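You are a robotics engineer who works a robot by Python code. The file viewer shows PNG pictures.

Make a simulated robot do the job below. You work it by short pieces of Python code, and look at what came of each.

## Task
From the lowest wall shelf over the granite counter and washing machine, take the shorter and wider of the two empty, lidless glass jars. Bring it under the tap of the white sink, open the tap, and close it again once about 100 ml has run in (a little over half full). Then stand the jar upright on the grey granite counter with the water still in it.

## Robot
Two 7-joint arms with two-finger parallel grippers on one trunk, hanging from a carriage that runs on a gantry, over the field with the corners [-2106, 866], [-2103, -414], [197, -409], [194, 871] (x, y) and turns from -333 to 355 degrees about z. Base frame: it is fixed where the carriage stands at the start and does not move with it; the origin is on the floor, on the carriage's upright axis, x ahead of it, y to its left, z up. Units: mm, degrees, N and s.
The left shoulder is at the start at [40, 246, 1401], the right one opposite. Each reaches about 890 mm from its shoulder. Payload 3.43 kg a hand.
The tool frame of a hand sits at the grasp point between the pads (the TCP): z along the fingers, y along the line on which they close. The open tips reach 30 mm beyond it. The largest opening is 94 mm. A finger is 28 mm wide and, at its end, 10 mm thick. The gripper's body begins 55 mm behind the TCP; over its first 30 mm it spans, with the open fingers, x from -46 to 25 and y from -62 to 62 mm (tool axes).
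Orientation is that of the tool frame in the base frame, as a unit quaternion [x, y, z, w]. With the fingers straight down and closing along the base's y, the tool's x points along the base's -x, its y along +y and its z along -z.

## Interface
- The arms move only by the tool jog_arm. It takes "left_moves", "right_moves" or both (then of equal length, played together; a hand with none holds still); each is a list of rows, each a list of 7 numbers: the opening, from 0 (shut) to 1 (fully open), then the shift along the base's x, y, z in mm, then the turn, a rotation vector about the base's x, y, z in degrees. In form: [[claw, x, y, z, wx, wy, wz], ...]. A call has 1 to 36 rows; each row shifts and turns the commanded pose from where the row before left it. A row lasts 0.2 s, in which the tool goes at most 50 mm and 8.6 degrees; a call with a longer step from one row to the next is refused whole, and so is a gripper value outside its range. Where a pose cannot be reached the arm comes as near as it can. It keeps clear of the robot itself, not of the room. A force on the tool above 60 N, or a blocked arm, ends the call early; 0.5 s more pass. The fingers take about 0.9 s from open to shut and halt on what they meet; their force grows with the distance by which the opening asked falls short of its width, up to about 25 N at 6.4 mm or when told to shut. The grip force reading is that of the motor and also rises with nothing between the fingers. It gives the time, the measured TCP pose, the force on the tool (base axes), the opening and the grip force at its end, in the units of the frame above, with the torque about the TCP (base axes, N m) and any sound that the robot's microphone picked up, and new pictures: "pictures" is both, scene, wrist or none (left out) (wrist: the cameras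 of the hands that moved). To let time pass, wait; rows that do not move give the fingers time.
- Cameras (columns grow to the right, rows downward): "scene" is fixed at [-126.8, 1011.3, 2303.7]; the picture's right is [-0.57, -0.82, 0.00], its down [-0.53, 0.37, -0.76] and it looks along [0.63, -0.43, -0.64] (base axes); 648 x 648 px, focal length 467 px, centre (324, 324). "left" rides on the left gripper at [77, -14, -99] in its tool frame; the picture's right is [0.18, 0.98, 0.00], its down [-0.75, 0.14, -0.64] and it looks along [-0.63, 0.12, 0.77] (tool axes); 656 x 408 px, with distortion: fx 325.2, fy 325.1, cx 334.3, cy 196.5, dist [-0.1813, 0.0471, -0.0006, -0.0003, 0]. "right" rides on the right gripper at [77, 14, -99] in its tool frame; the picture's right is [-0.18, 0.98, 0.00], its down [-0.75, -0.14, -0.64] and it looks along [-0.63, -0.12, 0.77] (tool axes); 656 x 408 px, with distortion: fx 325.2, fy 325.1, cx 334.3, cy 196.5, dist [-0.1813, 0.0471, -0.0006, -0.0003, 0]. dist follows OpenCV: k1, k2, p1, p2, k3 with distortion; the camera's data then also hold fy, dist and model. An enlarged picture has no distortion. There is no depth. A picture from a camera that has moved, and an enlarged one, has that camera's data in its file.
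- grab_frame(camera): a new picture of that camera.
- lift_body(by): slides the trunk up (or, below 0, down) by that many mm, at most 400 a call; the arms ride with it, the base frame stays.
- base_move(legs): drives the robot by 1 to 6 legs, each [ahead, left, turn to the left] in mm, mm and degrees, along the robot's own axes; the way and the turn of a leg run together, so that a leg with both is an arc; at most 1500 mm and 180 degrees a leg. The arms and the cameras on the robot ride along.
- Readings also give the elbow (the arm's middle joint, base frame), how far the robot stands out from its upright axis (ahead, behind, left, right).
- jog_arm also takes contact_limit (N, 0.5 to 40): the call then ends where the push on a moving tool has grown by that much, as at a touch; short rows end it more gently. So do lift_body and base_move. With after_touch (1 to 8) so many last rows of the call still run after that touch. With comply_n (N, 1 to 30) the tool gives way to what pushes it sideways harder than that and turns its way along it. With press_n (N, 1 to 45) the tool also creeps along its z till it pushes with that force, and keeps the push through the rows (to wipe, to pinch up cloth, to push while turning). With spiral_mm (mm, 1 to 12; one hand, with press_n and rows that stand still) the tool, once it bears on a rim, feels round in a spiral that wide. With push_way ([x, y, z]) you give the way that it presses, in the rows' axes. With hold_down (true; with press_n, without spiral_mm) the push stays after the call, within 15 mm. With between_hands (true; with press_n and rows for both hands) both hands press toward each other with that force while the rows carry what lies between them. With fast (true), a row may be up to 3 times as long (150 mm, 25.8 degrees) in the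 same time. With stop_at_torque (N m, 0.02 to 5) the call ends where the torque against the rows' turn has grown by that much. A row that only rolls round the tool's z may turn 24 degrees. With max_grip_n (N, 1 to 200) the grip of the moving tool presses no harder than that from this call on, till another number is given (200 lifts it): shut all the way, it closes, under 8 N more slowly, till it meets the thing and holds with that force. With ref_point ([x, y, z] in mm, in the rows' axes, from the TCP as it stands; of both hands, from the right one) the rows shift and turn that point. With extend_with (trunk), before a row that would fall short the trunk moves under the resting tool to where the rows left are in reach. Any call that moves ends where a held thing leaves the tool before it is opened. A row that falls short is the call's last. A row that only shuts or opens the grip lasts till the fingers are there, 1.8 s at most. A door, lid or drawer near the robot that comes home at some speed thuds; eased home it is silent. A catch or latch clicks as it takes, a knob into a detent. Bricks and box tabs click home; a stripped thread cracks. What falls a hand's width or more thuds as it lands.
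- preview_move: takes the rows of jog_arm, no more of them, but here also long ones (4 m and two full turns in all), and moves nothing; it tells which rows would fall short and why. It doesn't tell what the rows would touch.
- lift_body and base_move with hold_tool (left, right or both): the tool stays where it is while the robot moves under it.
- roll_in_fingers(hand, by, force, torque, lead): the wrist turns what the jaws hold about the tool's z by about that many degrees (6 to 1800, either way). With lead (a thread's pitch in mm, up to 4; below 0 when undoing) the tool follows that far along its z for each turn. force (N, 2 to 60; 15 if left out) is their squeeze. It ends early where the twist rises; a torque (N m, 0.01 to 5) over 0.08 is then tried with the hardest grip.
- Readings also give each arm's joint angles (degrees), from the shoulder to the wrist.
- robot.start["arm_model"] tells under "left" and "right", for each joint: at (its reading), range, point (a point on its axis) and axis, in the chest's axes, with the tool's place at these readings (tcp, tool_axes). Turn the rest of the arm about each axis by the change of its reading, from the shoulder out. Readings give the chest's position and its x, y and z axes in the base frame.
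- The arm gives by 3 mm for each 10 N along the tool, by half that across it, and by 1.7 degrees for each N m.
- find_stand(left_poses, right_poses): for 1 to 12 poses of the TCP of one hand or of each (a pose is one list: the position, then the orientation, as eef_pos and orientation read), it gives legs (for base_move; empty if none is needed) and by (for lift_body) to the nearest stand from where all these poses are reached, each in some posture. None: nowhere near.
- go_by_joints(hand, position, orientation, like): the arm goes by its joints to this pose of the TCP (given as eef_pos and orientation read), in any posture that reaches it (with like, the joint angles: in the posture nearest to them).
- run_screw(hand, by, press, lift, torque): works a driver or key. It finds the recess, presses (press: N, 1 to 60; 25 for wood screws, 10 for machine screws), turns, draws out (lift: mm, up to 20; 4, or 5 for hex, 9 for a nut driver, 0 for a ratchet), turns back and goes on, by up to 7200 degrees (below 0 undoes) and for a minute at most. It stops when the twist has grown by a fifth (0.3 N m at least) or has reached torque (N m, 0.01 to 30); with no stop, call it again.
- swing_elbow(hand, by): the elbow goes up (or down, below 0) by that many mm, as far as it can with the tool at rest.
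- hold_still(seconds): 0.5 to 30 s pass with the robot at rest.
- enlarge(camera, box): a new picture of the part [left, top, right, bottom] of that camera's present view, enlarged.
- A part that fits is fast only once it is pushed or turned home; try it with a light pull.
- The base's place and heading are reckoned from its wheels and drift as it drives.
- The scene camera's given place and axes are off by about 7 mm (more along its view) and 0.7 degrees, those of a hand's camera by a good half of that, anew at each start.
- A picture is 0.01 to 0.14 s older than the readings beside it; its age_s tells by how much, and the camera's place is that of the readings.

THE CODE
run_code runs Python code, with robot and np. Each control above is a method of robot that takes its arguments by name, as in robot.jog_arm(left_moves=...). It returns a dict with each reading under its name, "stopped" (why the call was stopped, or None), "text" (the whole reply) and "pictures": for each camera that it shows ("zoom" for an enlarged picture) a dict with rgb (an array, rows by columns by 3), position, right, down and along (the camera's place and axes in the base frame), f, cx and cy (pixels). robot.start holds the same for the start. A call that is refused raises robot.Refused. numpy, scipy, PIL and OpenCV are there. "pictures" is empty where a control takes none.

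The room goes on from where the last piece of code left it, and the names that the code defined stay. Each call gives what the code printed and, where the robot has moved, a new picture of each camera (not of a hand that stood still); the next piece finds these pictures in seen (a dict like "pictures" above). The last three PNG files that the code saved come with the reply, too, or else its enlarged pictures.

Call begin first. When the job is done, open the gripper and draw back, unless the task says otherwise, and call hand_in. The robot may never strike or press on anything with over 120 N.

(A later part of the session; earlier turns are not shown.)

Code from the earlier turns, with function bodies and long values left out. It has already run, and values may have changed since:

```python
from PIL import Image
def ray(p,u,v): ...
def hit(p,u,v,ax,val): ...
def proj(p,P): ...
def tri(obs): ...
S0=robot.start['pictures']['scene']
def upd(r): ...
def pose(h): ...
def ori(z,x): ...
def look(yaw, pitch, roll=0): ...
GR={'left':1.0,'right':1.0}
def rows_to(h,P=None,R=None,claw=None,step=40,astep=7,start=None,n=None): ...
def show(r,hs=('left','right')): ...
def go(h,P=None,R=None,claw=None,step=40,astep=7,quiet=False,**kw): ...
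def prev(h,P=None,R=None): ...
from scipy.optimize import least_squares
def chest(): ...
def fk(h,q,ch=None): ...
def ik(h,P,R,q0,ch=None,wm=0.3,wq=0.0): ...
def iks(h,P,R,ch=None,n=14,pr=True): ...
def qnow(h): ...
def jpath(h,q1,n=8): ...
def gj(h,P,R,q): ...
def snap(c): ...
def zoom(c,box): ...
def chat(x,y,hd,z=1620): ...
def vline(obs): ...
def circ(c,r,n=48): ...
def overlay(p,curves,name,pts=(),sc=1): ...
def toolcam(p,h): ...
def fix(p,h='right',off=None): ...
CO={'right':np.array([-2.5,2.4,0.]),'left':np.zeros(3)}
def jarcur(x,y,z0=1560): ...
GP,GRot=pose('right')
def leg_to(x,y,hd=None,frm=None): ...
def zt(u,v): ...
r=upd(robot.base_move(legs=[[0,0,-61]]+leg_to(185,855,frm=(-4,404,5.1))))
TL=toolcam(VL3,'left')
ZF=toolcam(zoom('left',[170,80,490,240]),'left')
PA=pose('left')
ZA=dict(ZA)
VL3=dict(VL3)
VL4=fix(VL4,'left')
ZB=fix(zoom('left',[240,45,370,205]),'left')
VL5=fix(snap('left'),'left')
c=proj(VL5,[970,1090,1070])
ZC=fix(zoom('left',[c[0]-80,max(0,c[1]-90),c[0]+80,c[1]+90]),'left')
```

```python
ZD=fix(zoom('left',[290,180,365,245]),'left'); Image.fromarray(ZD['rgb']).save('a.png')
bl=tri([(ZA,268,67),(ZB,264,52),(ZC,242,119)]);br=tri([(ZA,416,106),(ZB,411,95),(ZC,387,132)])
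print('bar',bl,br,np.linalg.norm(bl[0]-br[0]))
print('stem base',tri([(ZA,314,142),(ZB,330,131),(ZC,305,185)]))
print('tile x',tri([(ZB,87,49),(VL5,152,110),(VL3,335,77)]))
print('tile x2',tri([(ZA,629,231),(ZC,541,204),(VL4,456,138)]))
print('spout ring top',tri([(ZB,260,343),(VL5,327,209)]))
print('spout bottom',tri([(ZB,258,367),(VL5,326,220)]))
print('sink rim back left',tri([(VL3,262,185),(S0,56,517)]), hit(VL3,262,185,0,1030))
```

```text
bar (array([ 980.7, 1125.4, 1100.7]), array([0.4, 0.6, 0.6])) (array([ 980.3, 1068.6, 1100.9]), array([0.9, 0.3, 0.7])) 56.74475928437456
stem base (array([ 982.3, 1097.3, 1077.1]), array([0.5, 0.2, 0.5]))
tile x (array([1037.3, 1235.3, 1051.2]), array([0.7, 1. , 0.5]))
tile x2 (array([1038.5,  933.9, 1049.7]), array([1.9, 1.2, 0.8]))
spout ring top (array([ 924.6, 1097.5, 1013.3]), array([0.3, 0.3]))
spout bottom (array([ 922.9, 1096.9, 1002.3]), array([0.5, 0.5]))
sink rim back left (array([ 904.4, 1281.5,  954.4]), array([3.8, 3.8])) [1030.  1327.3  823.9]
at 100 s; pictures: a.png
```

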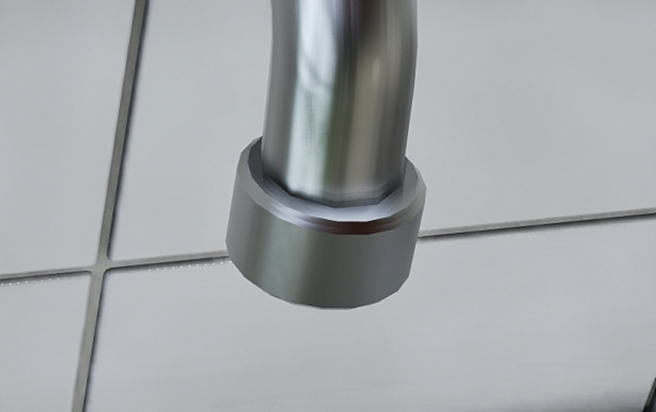

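```python
Hc=np.array([981.3,1097,1101.]); Sp=np.array([923,1097,1002.])
def hpose(yaw,pit,s=16):
    R=look(yaw,pit); return Hc-R.apply([0,0,s]),R
for ch in [(194,868,0,1150),(194,868,-4,1130)]:
    c=chat(*ch); print('==',ch)
    for yaw in (35,45):
        o=iks('right',Sp+[-2,-2,-55],look(yaw,18),c,n=6,pr=False); print(' R',yaw,[(x[0].round().tolist(),round(x[2])) for x in o[:2]])
    for pit in (30,45):
        o=iks('left',*hpose(0,pit),c,n=8,pr=False)
        for x in o[:3]:
            q=x[0];s=[]
            for yaw in (15,30,45,60,75):
                q,e,m=ik('left',*hpose(yaw,pit),q,c,wq=0.02); s.append((yaw,round(e,1),round(m)))
                if yaw==45: q45=q
            print(' L',pit,x[0].round(),round(x[2]),fk('left',x[0],c)[2][3].round(),[(a,float(b),m) for a,b,m in s],q45.round())
```

```text
== (194, 868, 0, 1150)
 R 35 [([74.0, -10.0, -87.0, 46.0, -7.0, -22.0, -99.0], 13)]
 R 45 [([76.0, -9.0, -87.0, 43.0, -9.0, -9.0, -101.0], 14)]
 L 30 [ 93.  36. -77.  75. -52. -34. -68.] 32 [ 525. 1288. 1175.] [(15, 0.0, 22), (30, 0.0, 13), (45, 0.0, 15), (60, 0.0, 19), (75, 17.1, 8)] [ 92.   6. -61.  37. -69. -78. -45.]
 L 30 [ 77.  31. -47.  75. -55. -49. -87.] 29 [ 533. 1268. 1101.] [(15, 0.0, 28), (30, 0.0, 32), (45, 0.0, 24), (60, 0.0, 20), (75, 17.1, 8)] [ 82.  10. -49.  51. -45. -91. -73.]
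 L 30 [ 57. -12.   5.  78.  37. -70. 139.] 11 [ 528. 1046.  993.] [(15, 0.0, 14), (30, 0.0, 12), (45, 0.0, 5), (60, 25.7, 0), (75, 17.1, 3)] [ 79. -14. -24.  30.  76. -56. 167.]
 L 45 [  72.    8.   -5.   59.  -61.  -79. -118.] 23 [ 562. 1159. 1073.] [(15, 0.0, 30), (30, 0.0, 24), (45, 0.0, 20), (60, 0.0, 20), (75, 20.5, 8)] [ 82.   4. -32.  43. -34. -95. -92.]
 L 45 [109.  26. -97.  58. -62. -10. -59.] 22 [ 537. 1234. 1250.] [(15, 0.0, 15), (30, 0.0, 9), (45, 0.1, 7), (60, 0.1, 11), (75, 20.5, 8)] [101.  -3. -56.   9. -64. -66. -59.]
 L 45 [101.  26. -78.  56. -68. -22. -68.] 16 [ 546. 1234. 1214.] [(15, 0.0, 11), (30, 0.0, 7), (45, 0.0, 10), (60, 0.1, 11), (75, 20.5, 8)] [100.  -2. -54.  12. -64. -69. -59.]
== (194, 868, -4, 1130)
 R 35 [([76.0, -17.0, -86.0, 39.0, -9.0, -19.0, -99.0], 6)]
 R 45 [([78.0, -16.0, -88.0, 35.0, -11.0, -5.0, -100.0], 7)]
 L 30 [ 98.  42. -80.  79. -55. -33. -63.] 29 [ 534. 1295. 1174.] [(15, 0.0, 17), (30, 0.0, 6), (45, 0.0, 0), (60, 0.0, 13), (75, 6.7, 8)] [101.   8. -81.  36. -84. -59. -25.]
 L 30 [  63.   23.  -15.   79.  -57.  -67. -108.] 27 [ 554. 1213. 1014.] [(15, 0.0, 36), (30, 0.0, 26), (45, 0.0, 17), (60, 0.0, 13), (75, 6.7, 8)] [ 78.  16. -44.  61. -33. -98. -87.]
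 L 30 [ 82.  38. -53.  78. -60. -45. -77.] 24 [ 545. 1281. 1110.] [(15, 0.0, 16), (30, 0.0, 17), (45, 0.0, 19), (60, 0.0, 15), (75, 6.7, 8)] [ 82.  13. -42.  54. -57. -96. -66.]
 L 45 [ 69.  -0.  -6.  66.  56. -89. 132.] 23 [ 577. 1083. 1036.] [(15, 0.0, 18), (30, 0.0, 10), (45, 0.0, 0), (60, 26.1, 0), (75, 58.0, 0)] [ 86.  -5. -36.  26.  71. -86. 172.]
 L 45 [ 114.   32. -101.   63.  -63.   -9.  -55.] 21 [ 543. 1242. 1246.] [(15, 0.0, 14), (30, 0.0, 7), (45, 1.1, 0), (60, 27.3, 0), (75, 55.1, 0)] [ 111.   -8. -147.   17.  -76.   20.  -17.]
 L 45 [  71.    8.    5.   63.  -64.  -87. -121.] 20 [ 580. 1138. 1048.] [(15, 0.0, 23), (30, 0.0, 18), (45, 0.0, 14), (60, 0.0, 13), (75, 10.9, 8)] [  80.    9.  -27.   50.  -36. -101.  -93.]
at 100 s; pictures: none, as the robot has not moved
```

```python
Pp,Rp=hpose(0,35,s=130); print(Pp)
prev('left',Pp,Rp)
go('left',Pp,Rp,step=20,astep=5)
r=upd(robot.lift_body(by=-200,hold_tool='left')); show(r)
```

```text
[ 874.8 1097.  1175.6]
every row is in reach
t 102.4 stopped: None base [194.1, 859.0, 4.5] chest [194.4, 858.2, 1398.7]
  left [876.0, 1096.7, 1176.4] z [0.824, 0.001, -0.567] x [0.567, -0.003, 0.823] F [0.4, -0.3, -0.3] T [0.0, 0.04, 0.01] open 94.2 grip 0.0
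    q [55.2, 36.3, -51.6, 92.4, -40.3, -51.9, -90.4] elbow [447.7, 1308.2, 1250.2]
  > left joints allow a turn about the tool's z of: [140.0, -230.0]
t 106.1 stopped: None base [194.1, 859.0, 4.5] chest [195.0, 859.1, 1200.1]
  left [875.5, 1096.7, 1176.5] z [0.824, 0.001, -0.567] x [0.567, -0.003, 0.823] F [0.4, 0.1, -0.2] T [-0.02, 0.0, -0.01] open 94.2 grip 0.0
    q [75.1, 26.6, -36.8, 85.6, -82.4, -53.7, -69.1] elbow [509.0, 1268.9, 1143.7]
  right [709.0, 522.7, 1051.0] z [0.865, 0.393, -0.312] x [0.284, 0.129, 0.95] F [0.5, 0.5, -0.6] T [-0.03, 0.01, 0.0] open 63.3 grip 19.0
    q [129.5, 109.5, -134.8, 130.7, -19.3, -10.6, -101.1] elbow [223.9, 289.8, 1125.1]
at 106 s; pictures: scene, right, left
```

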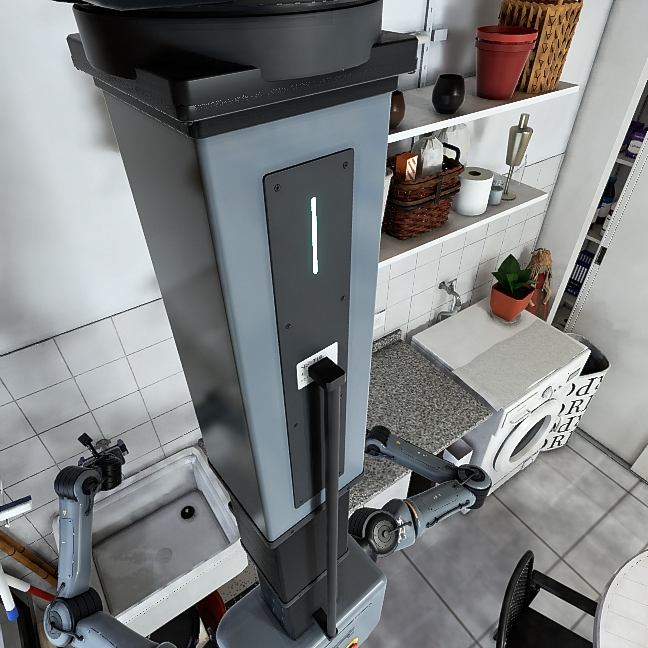

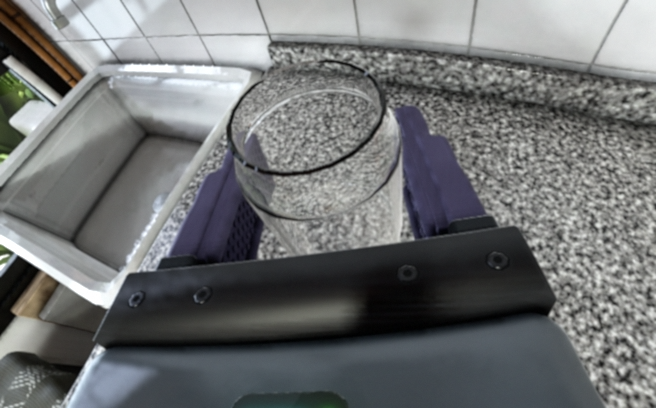

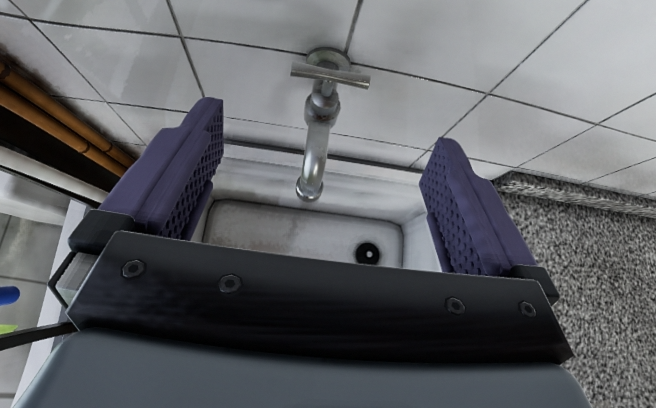

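```python
r=upd(robot.swing_elbow(hand='left',by=-80)); show(r,('left',))
r=upd(robot.base_move(legs=[[0,8,-2.5]],hold_tool='left'))
r=upd(robot.lift_body(by=-35,hold_tool='left')); show(r)
A1=(np.array([760,850,1000.]),look(35,18)); A2=(np.array([865,1050,945.]),look(38,18)); A3=(np.array([921,1095,945.]),look(38,18))
rows=rows_to('right',*A1)+rows_to('right',*A2,start=A1)+rows_to('right',*A3,start=A2)
print(len(rows),robot.preview_move(right_moves=rows)['text'])
```

```text
t 106.7 stopped: None base [194.1, 859.0, 4.5] chest [193.5, 859.8, 1199.4]
  left [875.6, 1096.7, 1176.6] z [0.822, -0.001, -0.57] x [0.57, -0.002, 0.822] F [0.3, 0.0, 0.4] T [0.02, 0.02, -0.01] open 94.2 grip 0.0
    q [74.9, 26.0, -35.7, 85.3, -83.2, -54.4, -69.4] elbow [510.2, 1263.6, 1143.7]
  > left hand out of reach, approached as far as the arm can: row 1
t 109.0 stopped: None base [195.8, 868.0, 1.9] chest [194.0, 867.5, 1163.3]
  left [875.5, 1096.9, 1176.4] z [0.823, -0.002, -0.568] x [0.568, -0.004, 0.823] F [0.3, 0.4, 0.4] T [-0.01, 0.0, 0.0] open 94.2 grip 0.1
    q [86.3, 32.7, -48.8, 86.1, -83.7, -44.4, -59.4] elbow [515.9, 1287.9, 1166.8]
  right [693.1, 507.7, 1016.4] z [0.881, 0.355, -0.311] x [0.289, 0.116, 0.95] F [0.1, -0.7, -1.4] T [-0.01, 0.02, 0.01] open 63.3 grip 18.6
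    q [129.1, 109.3, -134.1, 130.9, -19.4, -10.7, -100.7] elbow [197.7, 294.1, 1086.2]
17 every row is in reach
at 109 s; pictures: scene, right
```

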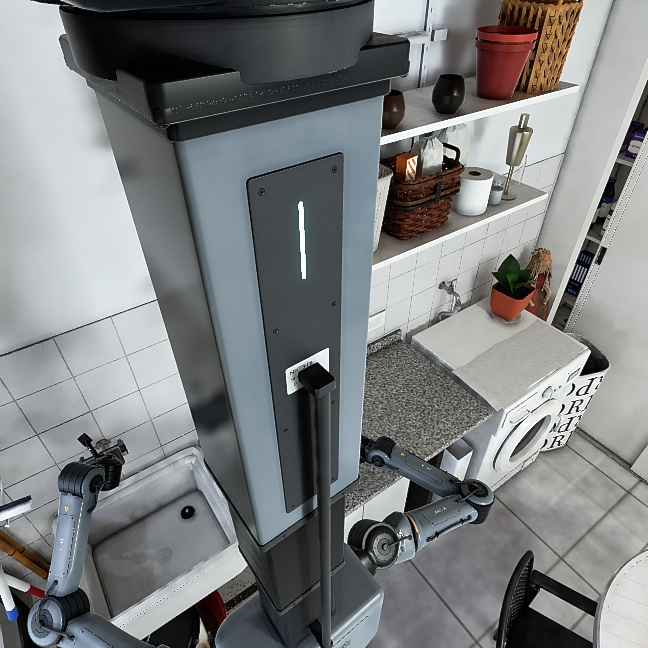

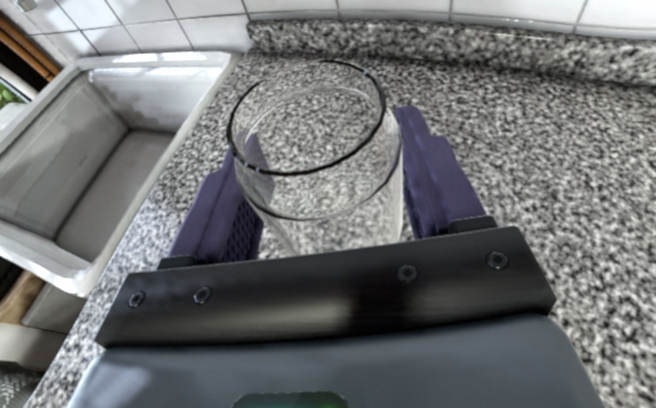

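```python
go('right',*A1,step=25,astep=4)
go('right',np.array([865,1050,950.]),look(38,18),step=15,astep=4)
VR6=fix(snap('right')); VL6=fix(snap('left'),'left')
overlay(VR6,[circ(Sp,10.5),circ(Sp+[0,0,11],10.5)],'a.png',pts=[Hc],sc=1.5)
overlay(VL6,[circ(Sp,10.5),circ(Sp+[0,0,11],10.5)],'b.png',pts=[Hc+[0,28.4,0],Hc-[0,28.4,0]],sc=1.5);
```

```text
t 112.2 stopped: None base [195.8, 868.1, 1.9] chest [193.7, 865.8, 1159.6]
  right [760.2, 847.4, 1000.9] z [0.781, 0.541, -0.313] x [0.255, 0.181, 0.95] F [0.5, 0.3, -0.6] T [0.0, 0.0, -0.02] open 63.3 grip 19.1
    q [98.1, 43.7, -114.9, 120.5, -0.6, -41.2, -80.0] elbow [515.7, 418.7, 1180.1]
  > right joints allow a turn about the tool's z of: [320.0, -110.0]
t 115.9 stopped: None base [195.8, 868.0, 1.9] chest [193.6, 866.0, 1159.1]
  right [864.7, 1051.4, 948.3] z [0.752, 0.585, -0.304] x [0.24, 0.186, 0.953] F [0.1, -0.7, 0.1] T [-0.03, 0.0, -0.01] open 63.3 grip 19.2
    q [87.2, 5.6, -109.7, 74.2, -2.6, -30.9, -75.5] elbow [583.0, 631.4, 1131.2]
  > right joints allow a turn about the tool's z of: [210.0, -140.0]
at 116 s; pictures: scene, right, a.png, b.png
```

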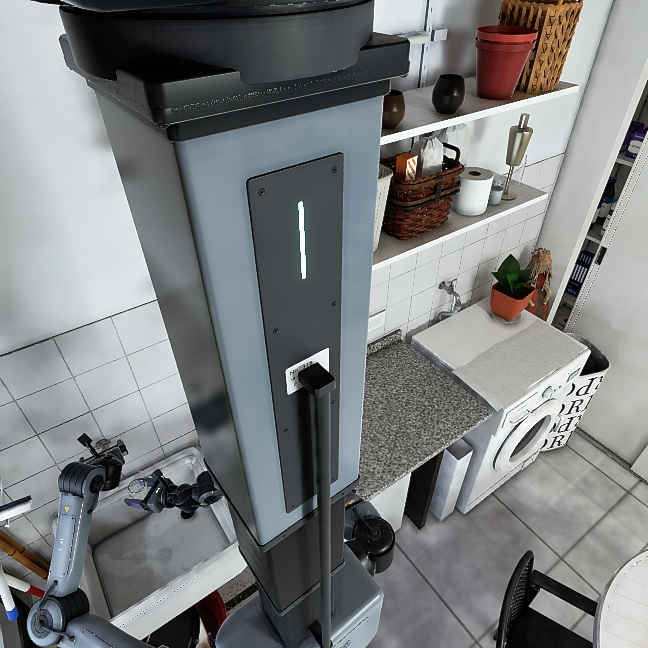

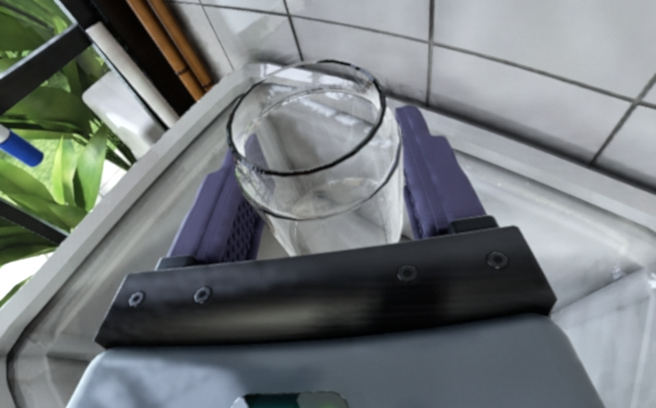

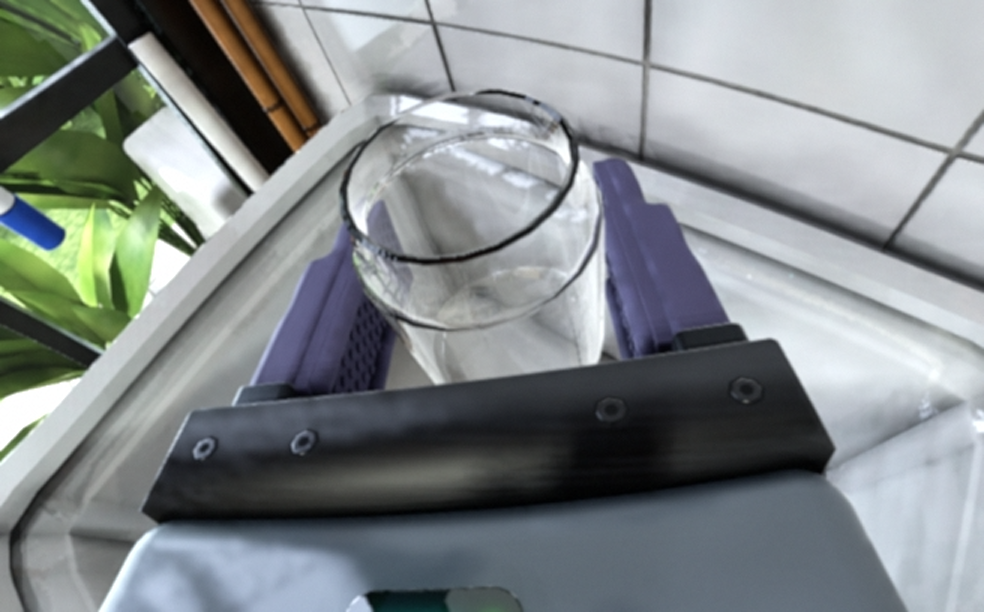

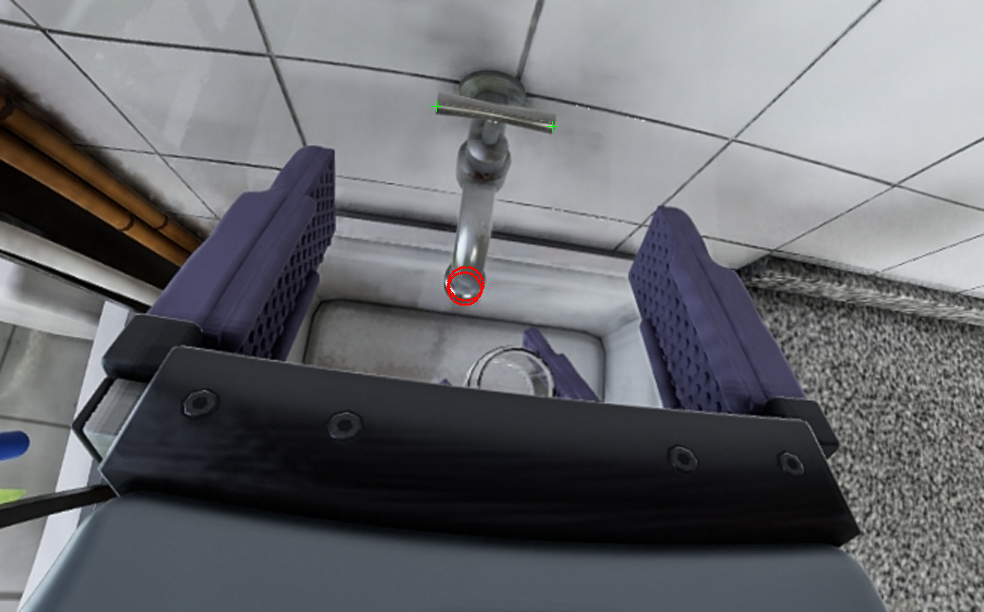

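```python
go('right',np.array([921,1095.5,945.]),look(38,18),step=6,contact_limit=4)
# jar in the tool frame, from the grasp
JT=GRot.inv().apply(np.array([979.8,-491,1560.])-GP); JU=GRot.inv().apply([0,0,1]); print(JT,JU)
def jarnow():
    P,R=pose('right'); return P+R.apply(JT),R.apply(JU)
b,u=jarnow(); print('jar base',b,'up',u.tolist(),'rim',b+u*78.5)
VR7=fix(snap('right')); VL7=fix(snap('left'),'left')
overlay(VR7,[circ(Sp,10.5)]+jarcur(b[0],b[1],b[2]),'a.png',sc=1.5)
ZL7=fix(zoom('left',[250,140,380,250]),'left')
overlay(ZL7,[circ(Sp,10.5),circ(b+u*78.5,24.5)],'b.png');
```

```text
t 119.3 stopped: None base [195.8, 868.0, 1.9] chest [193.5, 865.9, 1159.1]
  right [918.7, 1097.1, 945.1] z [0.747, 0.586, -0.315] x [0.247, 0.195, 0.949] F [-0.5, -0.7, 0.0] T [-0.02, 0.03, -0.02] open 63.3 grip 18.8
    q [83.7, -8.0, -108.3, 47.8, -4.7, -18.3, -76.0] elbow [569.0, 712.2, 1108.7]
  > right joints allow a turn about the tool's z of: [180.0, -140.0]
[-39.    0.6  15.3] [ 1.   0.  -0.3]
jar base [ 920.8 1098.   903.3] up [0.0067383262768939125, 0.0057328134390266594, 0.9999608641387217] rim [ 921.3 1098.4  981.8]
at 119 s; pictures: scene, right, a.png, b.png
```

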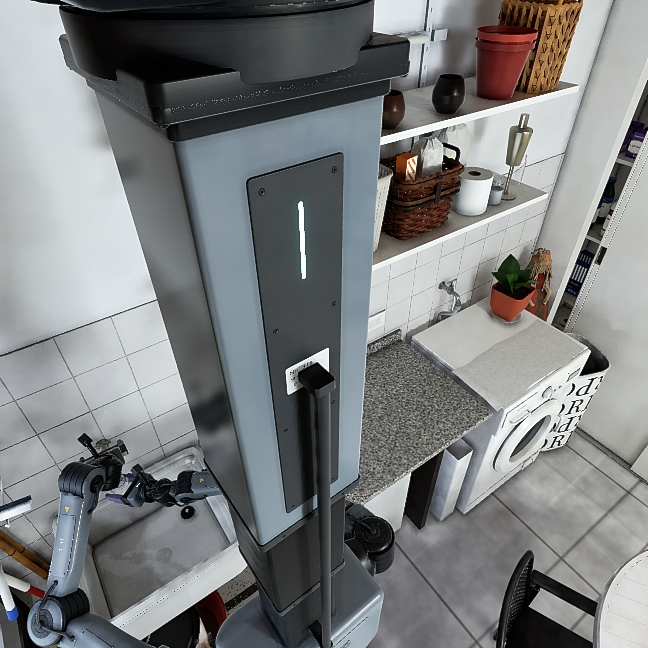

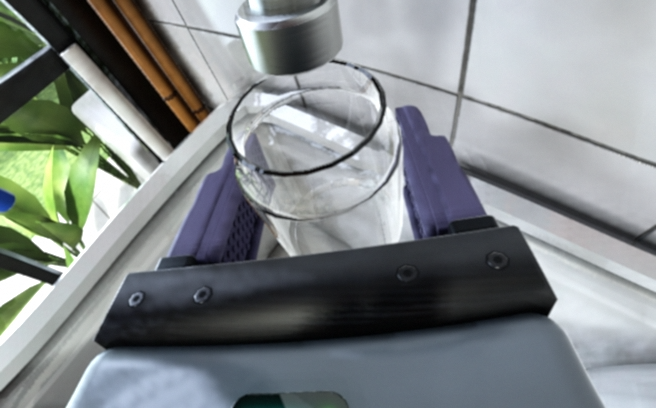

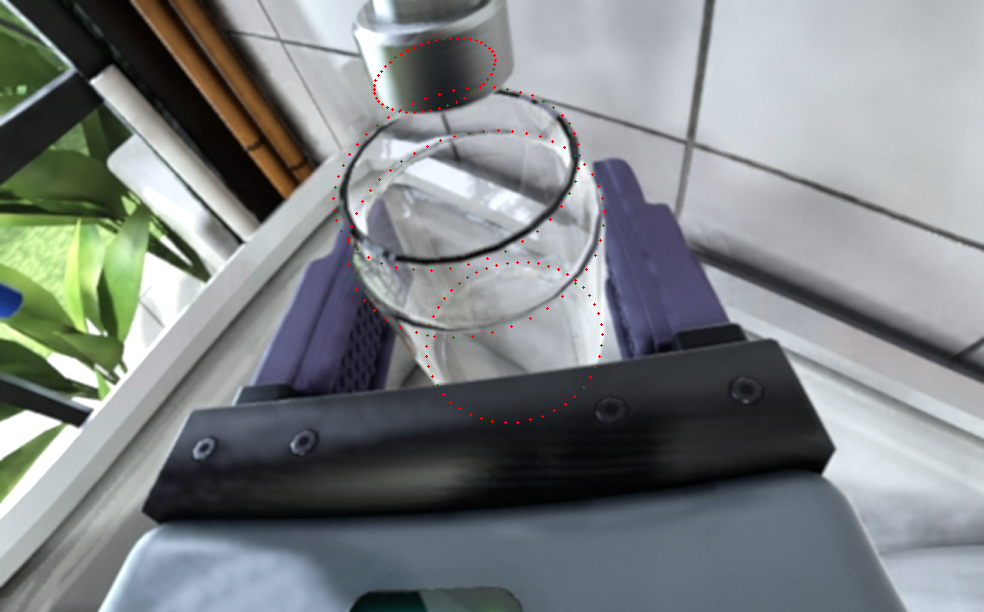

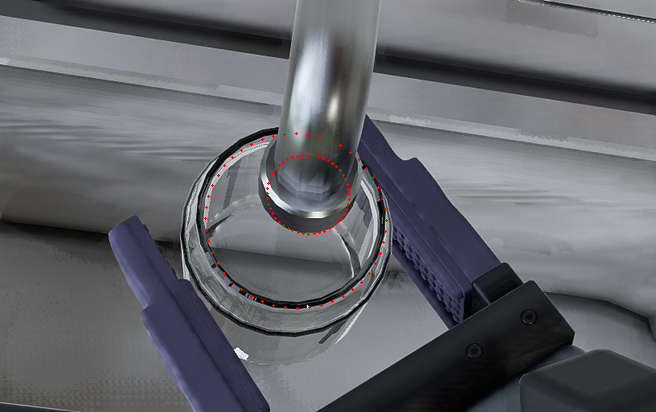

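```python
go('right',pose('right')[0]+[1.0,-2.0,0],quiet=True)
for pit in (35,45,55):
    B0=hpose(0,pit,s=70);B1=hpose(0,pit,s=16)
    rows=rows_to('left',*B0)+rows_to('left',*B1,start=B0); n0=len(rows)
    for yaw in range(5,75,5):
        rows+=rows_to('left',*hpose(yaw,pit),start=hpose(yaw-5,pit))
    print(pit,n0,robot.preview_move(left_moves=rows)['text'])
print(qnow('left'))
iks('left',*hpose(0,45,s=100),n=10);
```

```text
35 4 left hand would fall short: row 18 (row 18: the arm is stretched; short by 2.0 mm and 5.0 degrees; no clear posture reaches the last pose from here; it does with the tool turned by [16.0, -19.0, -17.0] degrees about the base axes; with extend_with the robot looks for a place from which the rows are in reach)
45 4 left hand would fall short: row 17, 18 (row 17: the arm is stretched; short by 2.0 mm and 5.0 degrees; no clear posture reaches the last pose from here; it does with the tool turned by [15.0, -21.0, -15.0] degrees about the base axes; with extend_with the robot looks for a place from which the rows are in reach)
55 5 left hand would fall short: row 17, 18, 19 (row 17: the arm is stretched; short by 2.0 mm and 4.0 degrees; no clear posture reaches the last pose from here; it does with the tool turned by [-8.0, -23.0, -17.0] degrees about the base axes; with extend_with the robot looks for a place from which the rows are in reach)
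[ 87.5  32.9 -49.8  85.8 -83.7 -43.5 -59. ]
  q [ 118.9   28.8 -102.2   71.7  -65.7   -6.2  -48.7] margin 18 elbow [ 495.3 1259.8 1303.7] wrist [ 776.2 1097.  1306. ]
  q [  68.     0.6  -17.6   74.7   55.1 -100.7  140. ] margin 14 elbow [ 549.7 1119.5 1059.7] wrist [ 776.2 1097.  1306. ]
at 120 s; pictures: scene, right
```

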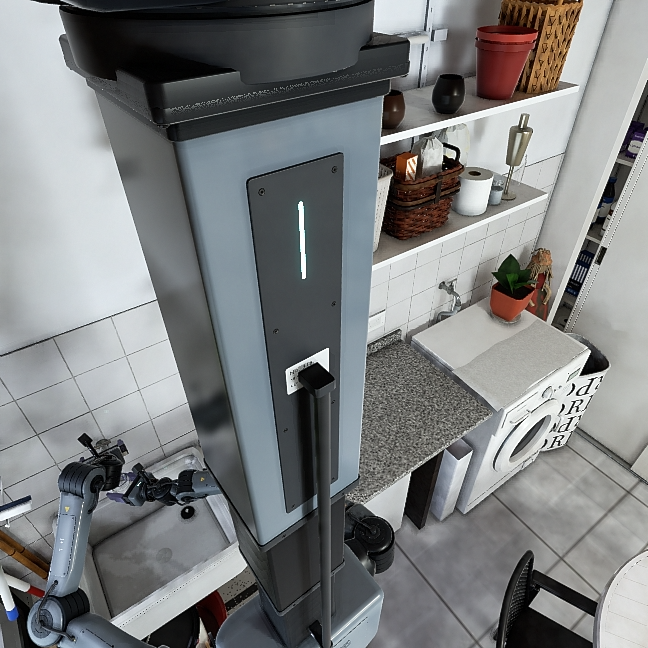

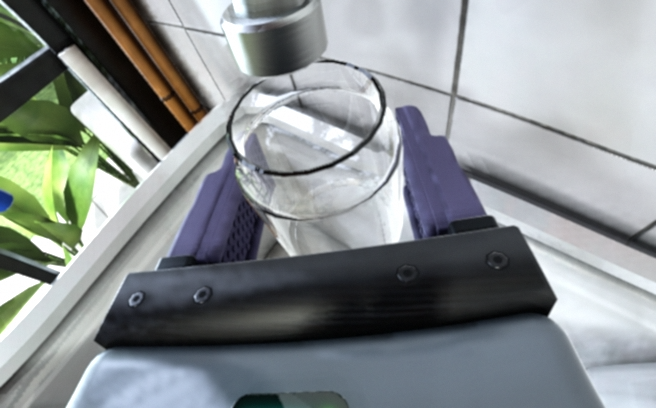

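```python
go('left',*hpose(0,45,s=70),claw=0.82,step=15,astep=3,quiet=True)
VL8=fix(snap('left'),'left')
overlay(VL8,[circ(Sp,10.5)],'a.png',pts=[Hc+[0,28.4,0],Hc-[0,28.4,0]],sc=1.5)
go('left',*hpose(0,45,s=12),step=5,contact_limit=3)
VL9=fix(snap('left'),'left')
overlay(VL9,[circ(Sp,10.5)],'b.png',pts=[Hc+[0,28.4,0],Hc-[0,28.4,0]],sc=1.5);
```

```text
t 124.8 stopped: None base [195.8, 868.0, 1.9] chest [194.0, 866.9, 1169.5]
  left [972.2, 1098.5, 1108.5] z [0.707, -0.001, -0.707] x [0.707, 0.003, 0.707] F [-0.6, -0.1, -0.6] T [0.01, -0.01, 0.0] open 76.9 grip 0.0
    q [91.9, 21.5, -62.5, 51.6, -67.8, -33.2, -78.3] elbow [543.2, 1225.1, 1194.9]
  > left joints allow a turn about the tool's z of: [140.0, -360.0]
at 125 s; pictures: scene, left, a.png, b.png
```

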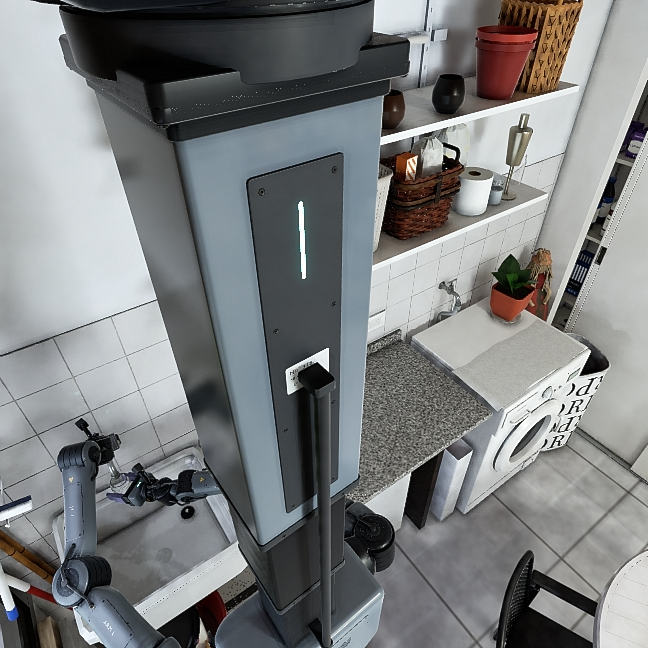

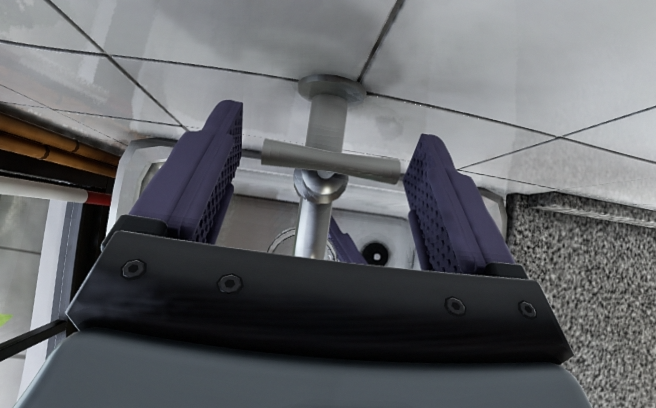

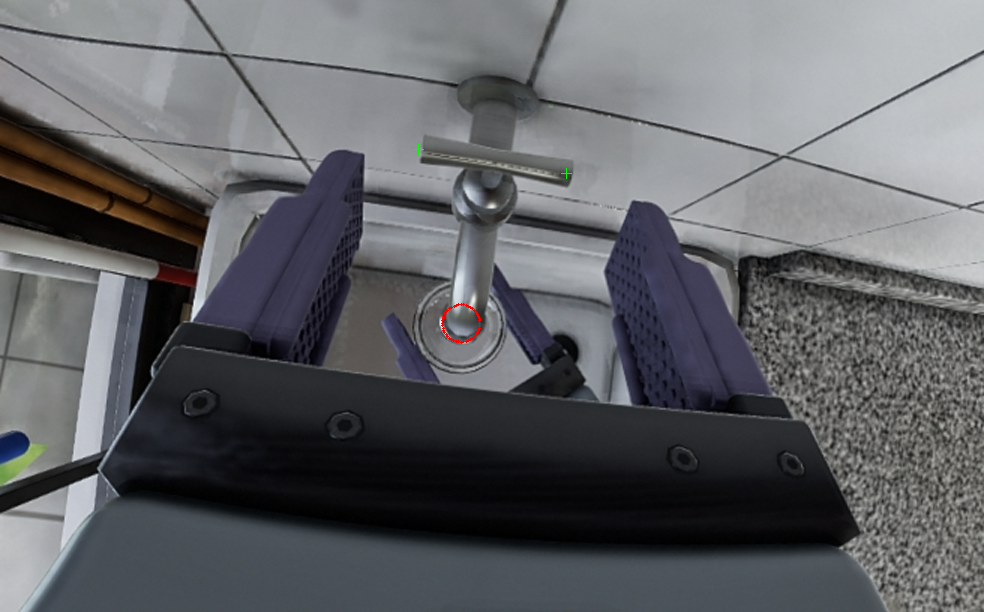

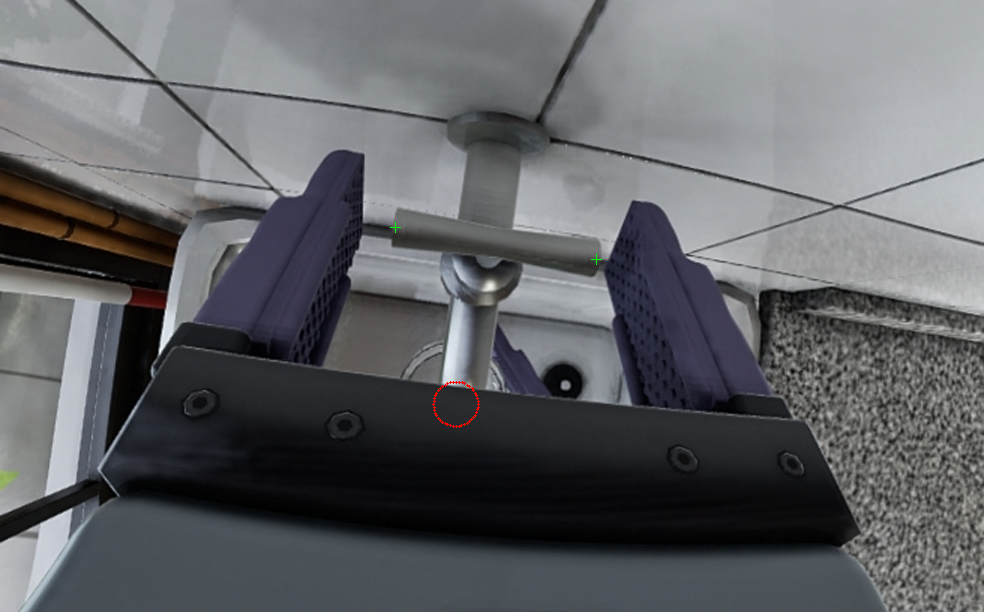

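```python
r=upd(robot.jog_arm(left_moves=[[0.82,0.5,-1.5,0.5,0,0,0],[0.74,0,0,0,0,0,0],[0.68,0,0,0,0,0,0],[0.62,0,0,0,0,0,0],[0.55,0,0,0,0,0,0],[0,0,0,0,0,0,0],[0,0,0,0,0,0,0]],max_grip_n=25)); GR['left']=0.0
show(r)
LH0=pose('left')
def hang():
    return np.degrees((pose('left')[1]*LH0[1].inv()).as_rotvec())[2]
def turn(d,step=3.0,**kw):
    n=int(max(1,np.ceil(abs(d)/step)))
    ref=(Hc-pose('left')[0]).tolist()
    r=upd(robot.jog_arm(left_moves=[[0,0,0,0,0,0,float(d/n)]]*n,ref_point=ref,**kw))
    print('t',r['time_s'],'ang %.1f'%hang(),'F',r['left_contact_force'],'T',r['left_wrist_torque'],'open',r['left_opening'],'RF',r['right_contact_force'],r['stopped'],[l for l in r['text'].split('\n') if 'sound' in l.lower() or 'hear' in l.lower() or 'short' in l.lower()])
    return r
E0=snap('right')
turn(10,step=2.5,stop_at_torque=0.6)
E1=snap('right');E1l=snap('left')
turn(-hang(),step=3,stop_at_torque=0.6)
E2=snap('right')
Image.fromarray(np.hstack([E0['rgb'][:270,190:450],E1['rgb'][:270,190:450],E2['rgb'][:270,190:450]])).resize((1560,540)).save('a.png')
Image.fromarray(E1l['rgb']).save('b.png')
```

```text
t 127.1 stopped: None base [195.8, 868.0, 1.9] chest [194.0, 867.0, 1169.5]
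  left [971.7, 1096.2, 1109.6] z [0.707, 0.001, -0.707] x [0.707, 0.002, 0.707] F [-0.2, 0.4, 0.8] T [0.0, 0.05, -0.01] open 56.0 grip 25.1
    q [92.0, 21.2, -62.6, 51.4, -67.9, -33.3, -78.2] elbow [545.2, 1220.6, 1194.7]
  right [921.1, 1093.1, 944.3] z [0.747, 0.586, -0.315] x [0.247, 0.195, 0.949] F [0.8, 0.8, -1.2] T [-0.01, 0.01, -0.01] open 63.3 grip 19.1
    q [83.0, -8.2, -109.6, 46.8, -3.5, -17.8, -75.7] elbow [569.3, 711.2, 1119.9]
  > left joints allow a turn about the tool's z of: [140.0, -360.0]
t 129.0 ang 9.2 F [-1.1, -2.0, 0.4] T [0.05, 0.0, -0.4] open 56.0 RF [0.3, -0.2, -1.0] None []
t 130.8 ang 1.9 F [-2.2, -1.3, 0.6] T [0.0, 0.14, 0.37] open 56.0 RF [-0.3, 0.4, -1.2] None []
at 131 s; pictures: scene, left, a.png, b.png
```

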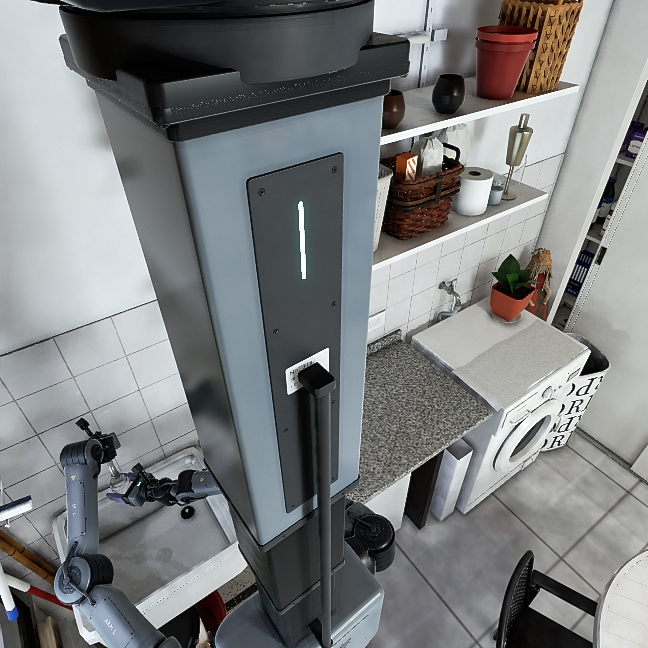

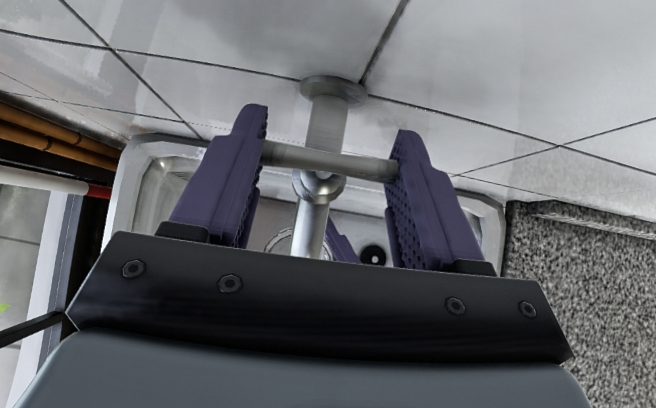

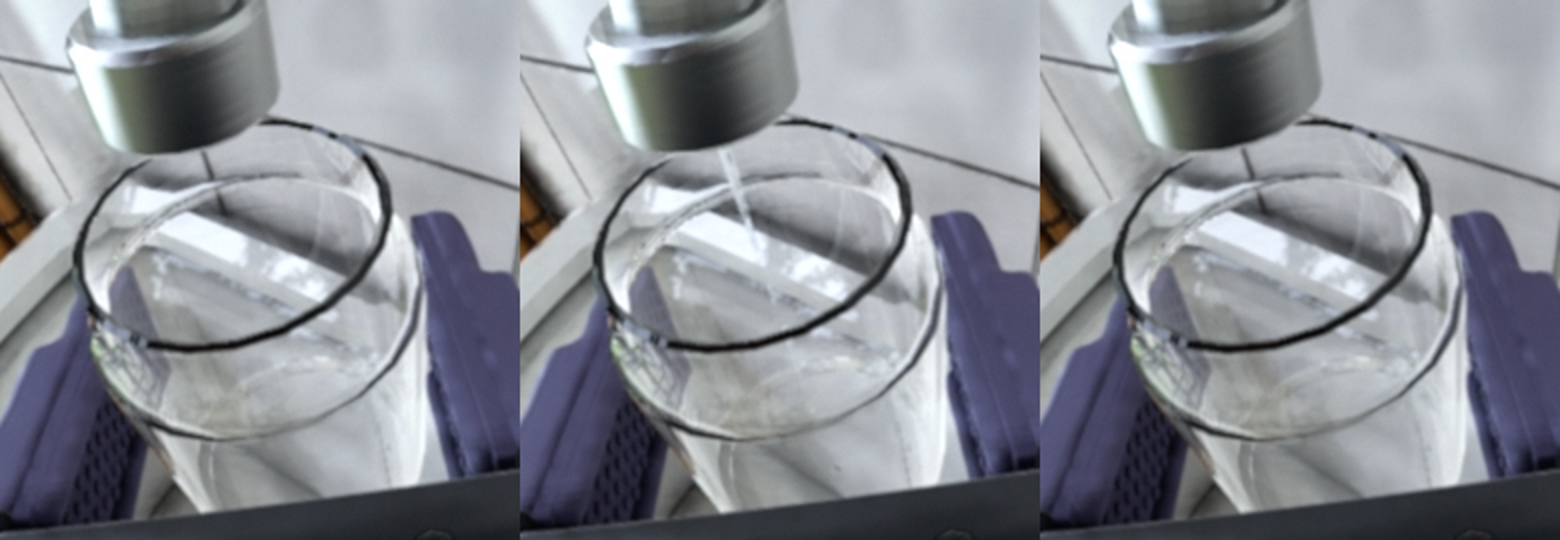

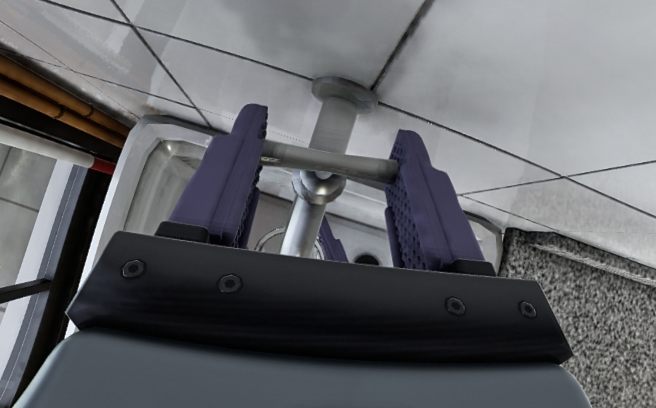

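```python
CMD=[0.8]   # commanded handle angle so far
def tto(a,step=3.0,**kw):
    r=turn(a-CMD[0],step=step,**kw); CMD[0]=a; return r
tto(15)
F1=snap('right')
r=upd(robot.hold_still(seconds=2)); print(r['time_s'],r['right_contact_force'],r['text'].split('\n')[-1])
F2=snap('right')
tto(-0.5)
F3=snap('right')
def strip(ims,name):
    Image.fromarray(np.hstack([i['rgb'][:270,190:450] for i in ims])).resize((520*len(ims),540),Image.BICUBIC).save(name)
strip([F1,F2,F3],'a.png')
ZW=fix(zoom('right',[215,50,420,265])); Image.fromarray(ZW['rgb']).save('b.png')
SW=zoom('scene',[70,440,178,548]); Image.fromarray(SW['rgb']).save('c.png')
```

```text
t 133.5 ang 14.3 F [-1.4, -0.6, -0.2] T [0.02, -0.09, -0.32] open 56.0 RF [0.1, -0.4, -2.0] None []
135.6 [0.3, 0.4, -1.4] chest axes: [[0.9993, 0.0374, -0.0003], [-0.0374, 0.9993, -0.0002], [0.0003, 0.0002, 1.0]]
t 137.1 ang 0.4 F [-0.7, 0.6, 0.3] T [-0.05, 0.07, 0.39] open 56.0 RF [0.4, -0.6, -0.4] None []
at 137 s; pictures: scene, a.png, b.png, c.png
```

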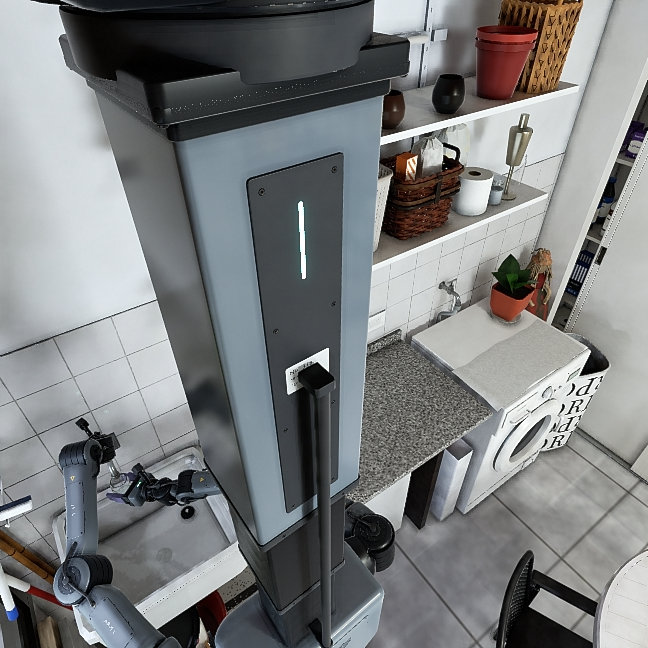

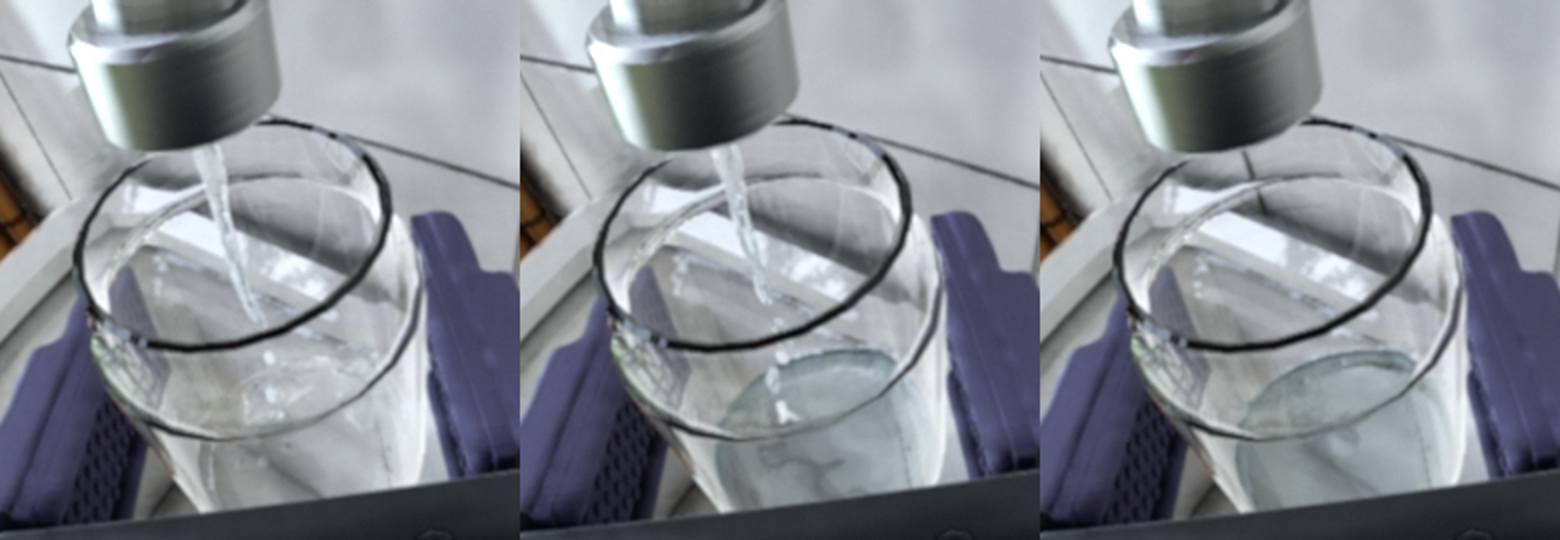

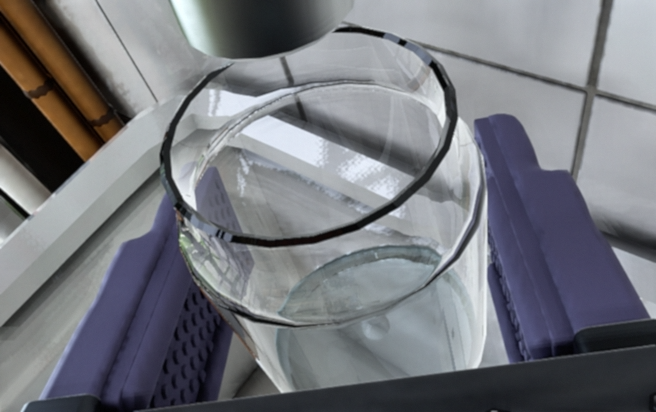

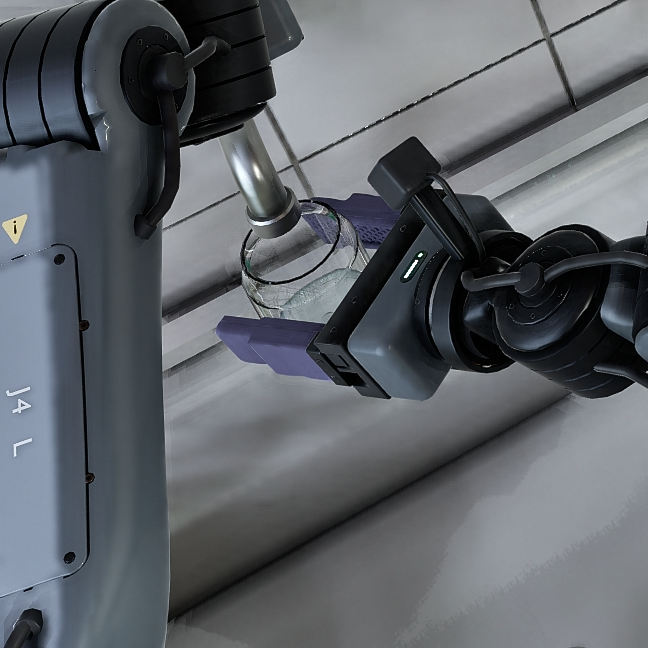

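```python
ZWt=toolcam(ZW,'right')
rimpx=[(163,160),(172,190),(200,221),(240,239),(280,243),(330,233),(380,210),(420,175),(445,135),(452,100),(438,65),(400,41),(355,29),(205,80),(178,112)]
e1=np.cross(JU,[0,1,0]);e1/=np.linalg.norm(e1);e2=np.cross(JU,e1)
def tcirc(c,r,n=60):
    a=np.linspace(0,2*np.pi,n,endpoint=False); return c+r*(np.outer(np.cos(a),e1)+np.outer(np.sin(a),e2))
def onplane(p,uv,c,n):
    o,d=ray(p,*uv); return o+d*((c-o)@n)/(d@n)
def fitc(p,px,h):
    c0=JT+JU*h; Q=np.array([onplane(p,uv,c0,JU)-c0 for uv in px]); xy=np.c_[Q@e1,Q@e2]
    s=least_squares(lambda v:np.linalg.norm(xy-v[:2],axis=1)-v[2],[0,0,25]); return s.x,np.abs(s.fun).max()
for h in (76,78.5,81): print(h,*[np.round(x,2).tolist() for x in fitc(ZWt,rimpx,h)])
wpx=[(280,320),(292,290),(318,267),(350,252),(390,244),(425,246),(274,345),(277,370),(462,285),(472,320)]
for h in (5,10,15,20): print('w',h,*[np.round(x,2).tolist() for x in fitc(ZWt,wpx,h)])
v,_=fitc(ZWt,rimpx,78.5); JB=JT+v[0]*e1+v[1]*e2
overlay(ZWt,[tcirc(JB+JU*78.5,v[2])]+[tcirc(JB+JU*h,27.8) for h in (3,10,43)],'a.png',sc=1.5);
```

```text
76 [3.97, 0.14, 24.84] 0.5
78.5 [1.11, -0.52, 23.92] 0.48
81 [-1.75, -1.18, 23.0] 0.47
w 5 [1.24, -0.29, 27.11] 2.03
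w 10 [-1.46, -0.92, 26.14] 1.96
w 15 [-4.15, -1.54, 25.16] 1.89
w 20 [-6.84, -2.17, 24.18] 1.81
at 137 s; pictures: a.png
```

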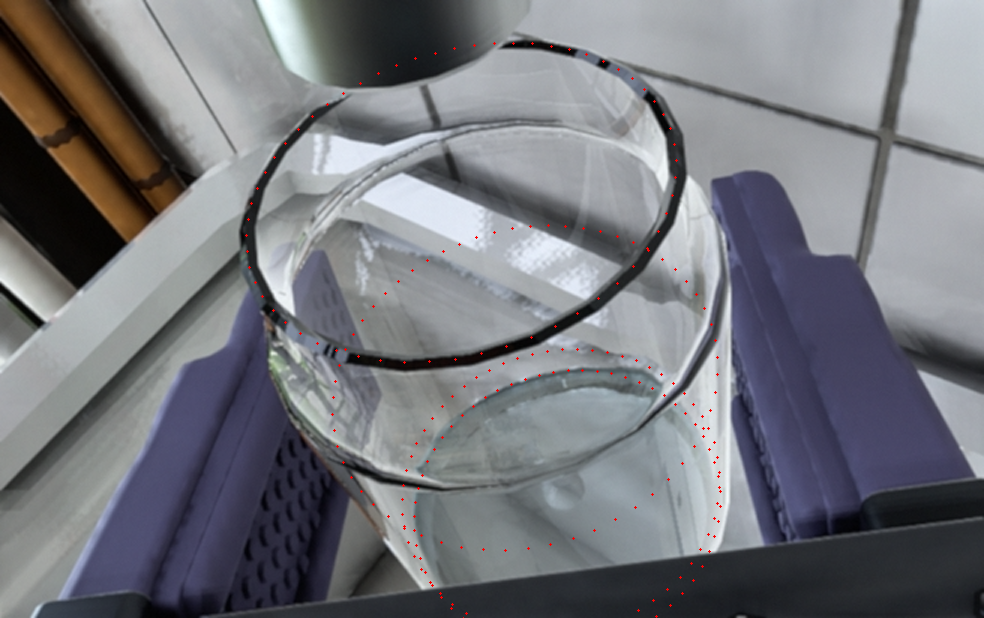

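```python
tto(20)
ims=[snap('right')]
for i in range(2):
    r=upd(robot.hold_still(seconds=3)); print(r['time_s'],r['right_contact_force'])
    ims.append(snap('right'))
tto(-0.5,step=4)
strip(ims,'a.png')
ZW2=toolcam(fix(zoom('right',[215,50,420,265])),'right'); Image.fromarray(ZW2['rgb']).resize((1312,824),Image.BICUBIC).save('b.png')
overlay(ZW2,[tcirc(JB+JU*78.5,v[2])]+[tcirc(JB+JU*h,27.3) for h in (20,30,44)],'c.png',sc=1.5);
```

```text
t 138.7 ang 19.4 F [-0.9, 1.4, 1.1] T [-0.03, 0.07, -0.32] open 56.0 RF [-0.3, -0.8, -1.6] None []
141.7 [0.0, -0.1, -1.8]
144.7 [0.4, -0.5, -2.3]
t 146.3 ang 0.2 F [-2.7, 3.9, 0.3] T [-0.07, -0.1, 0.42] open 56.0 RF [-0.6, -1.2, -1.5] None []
at 146 s; pictures: scene, a.png, b.png, c.png
```

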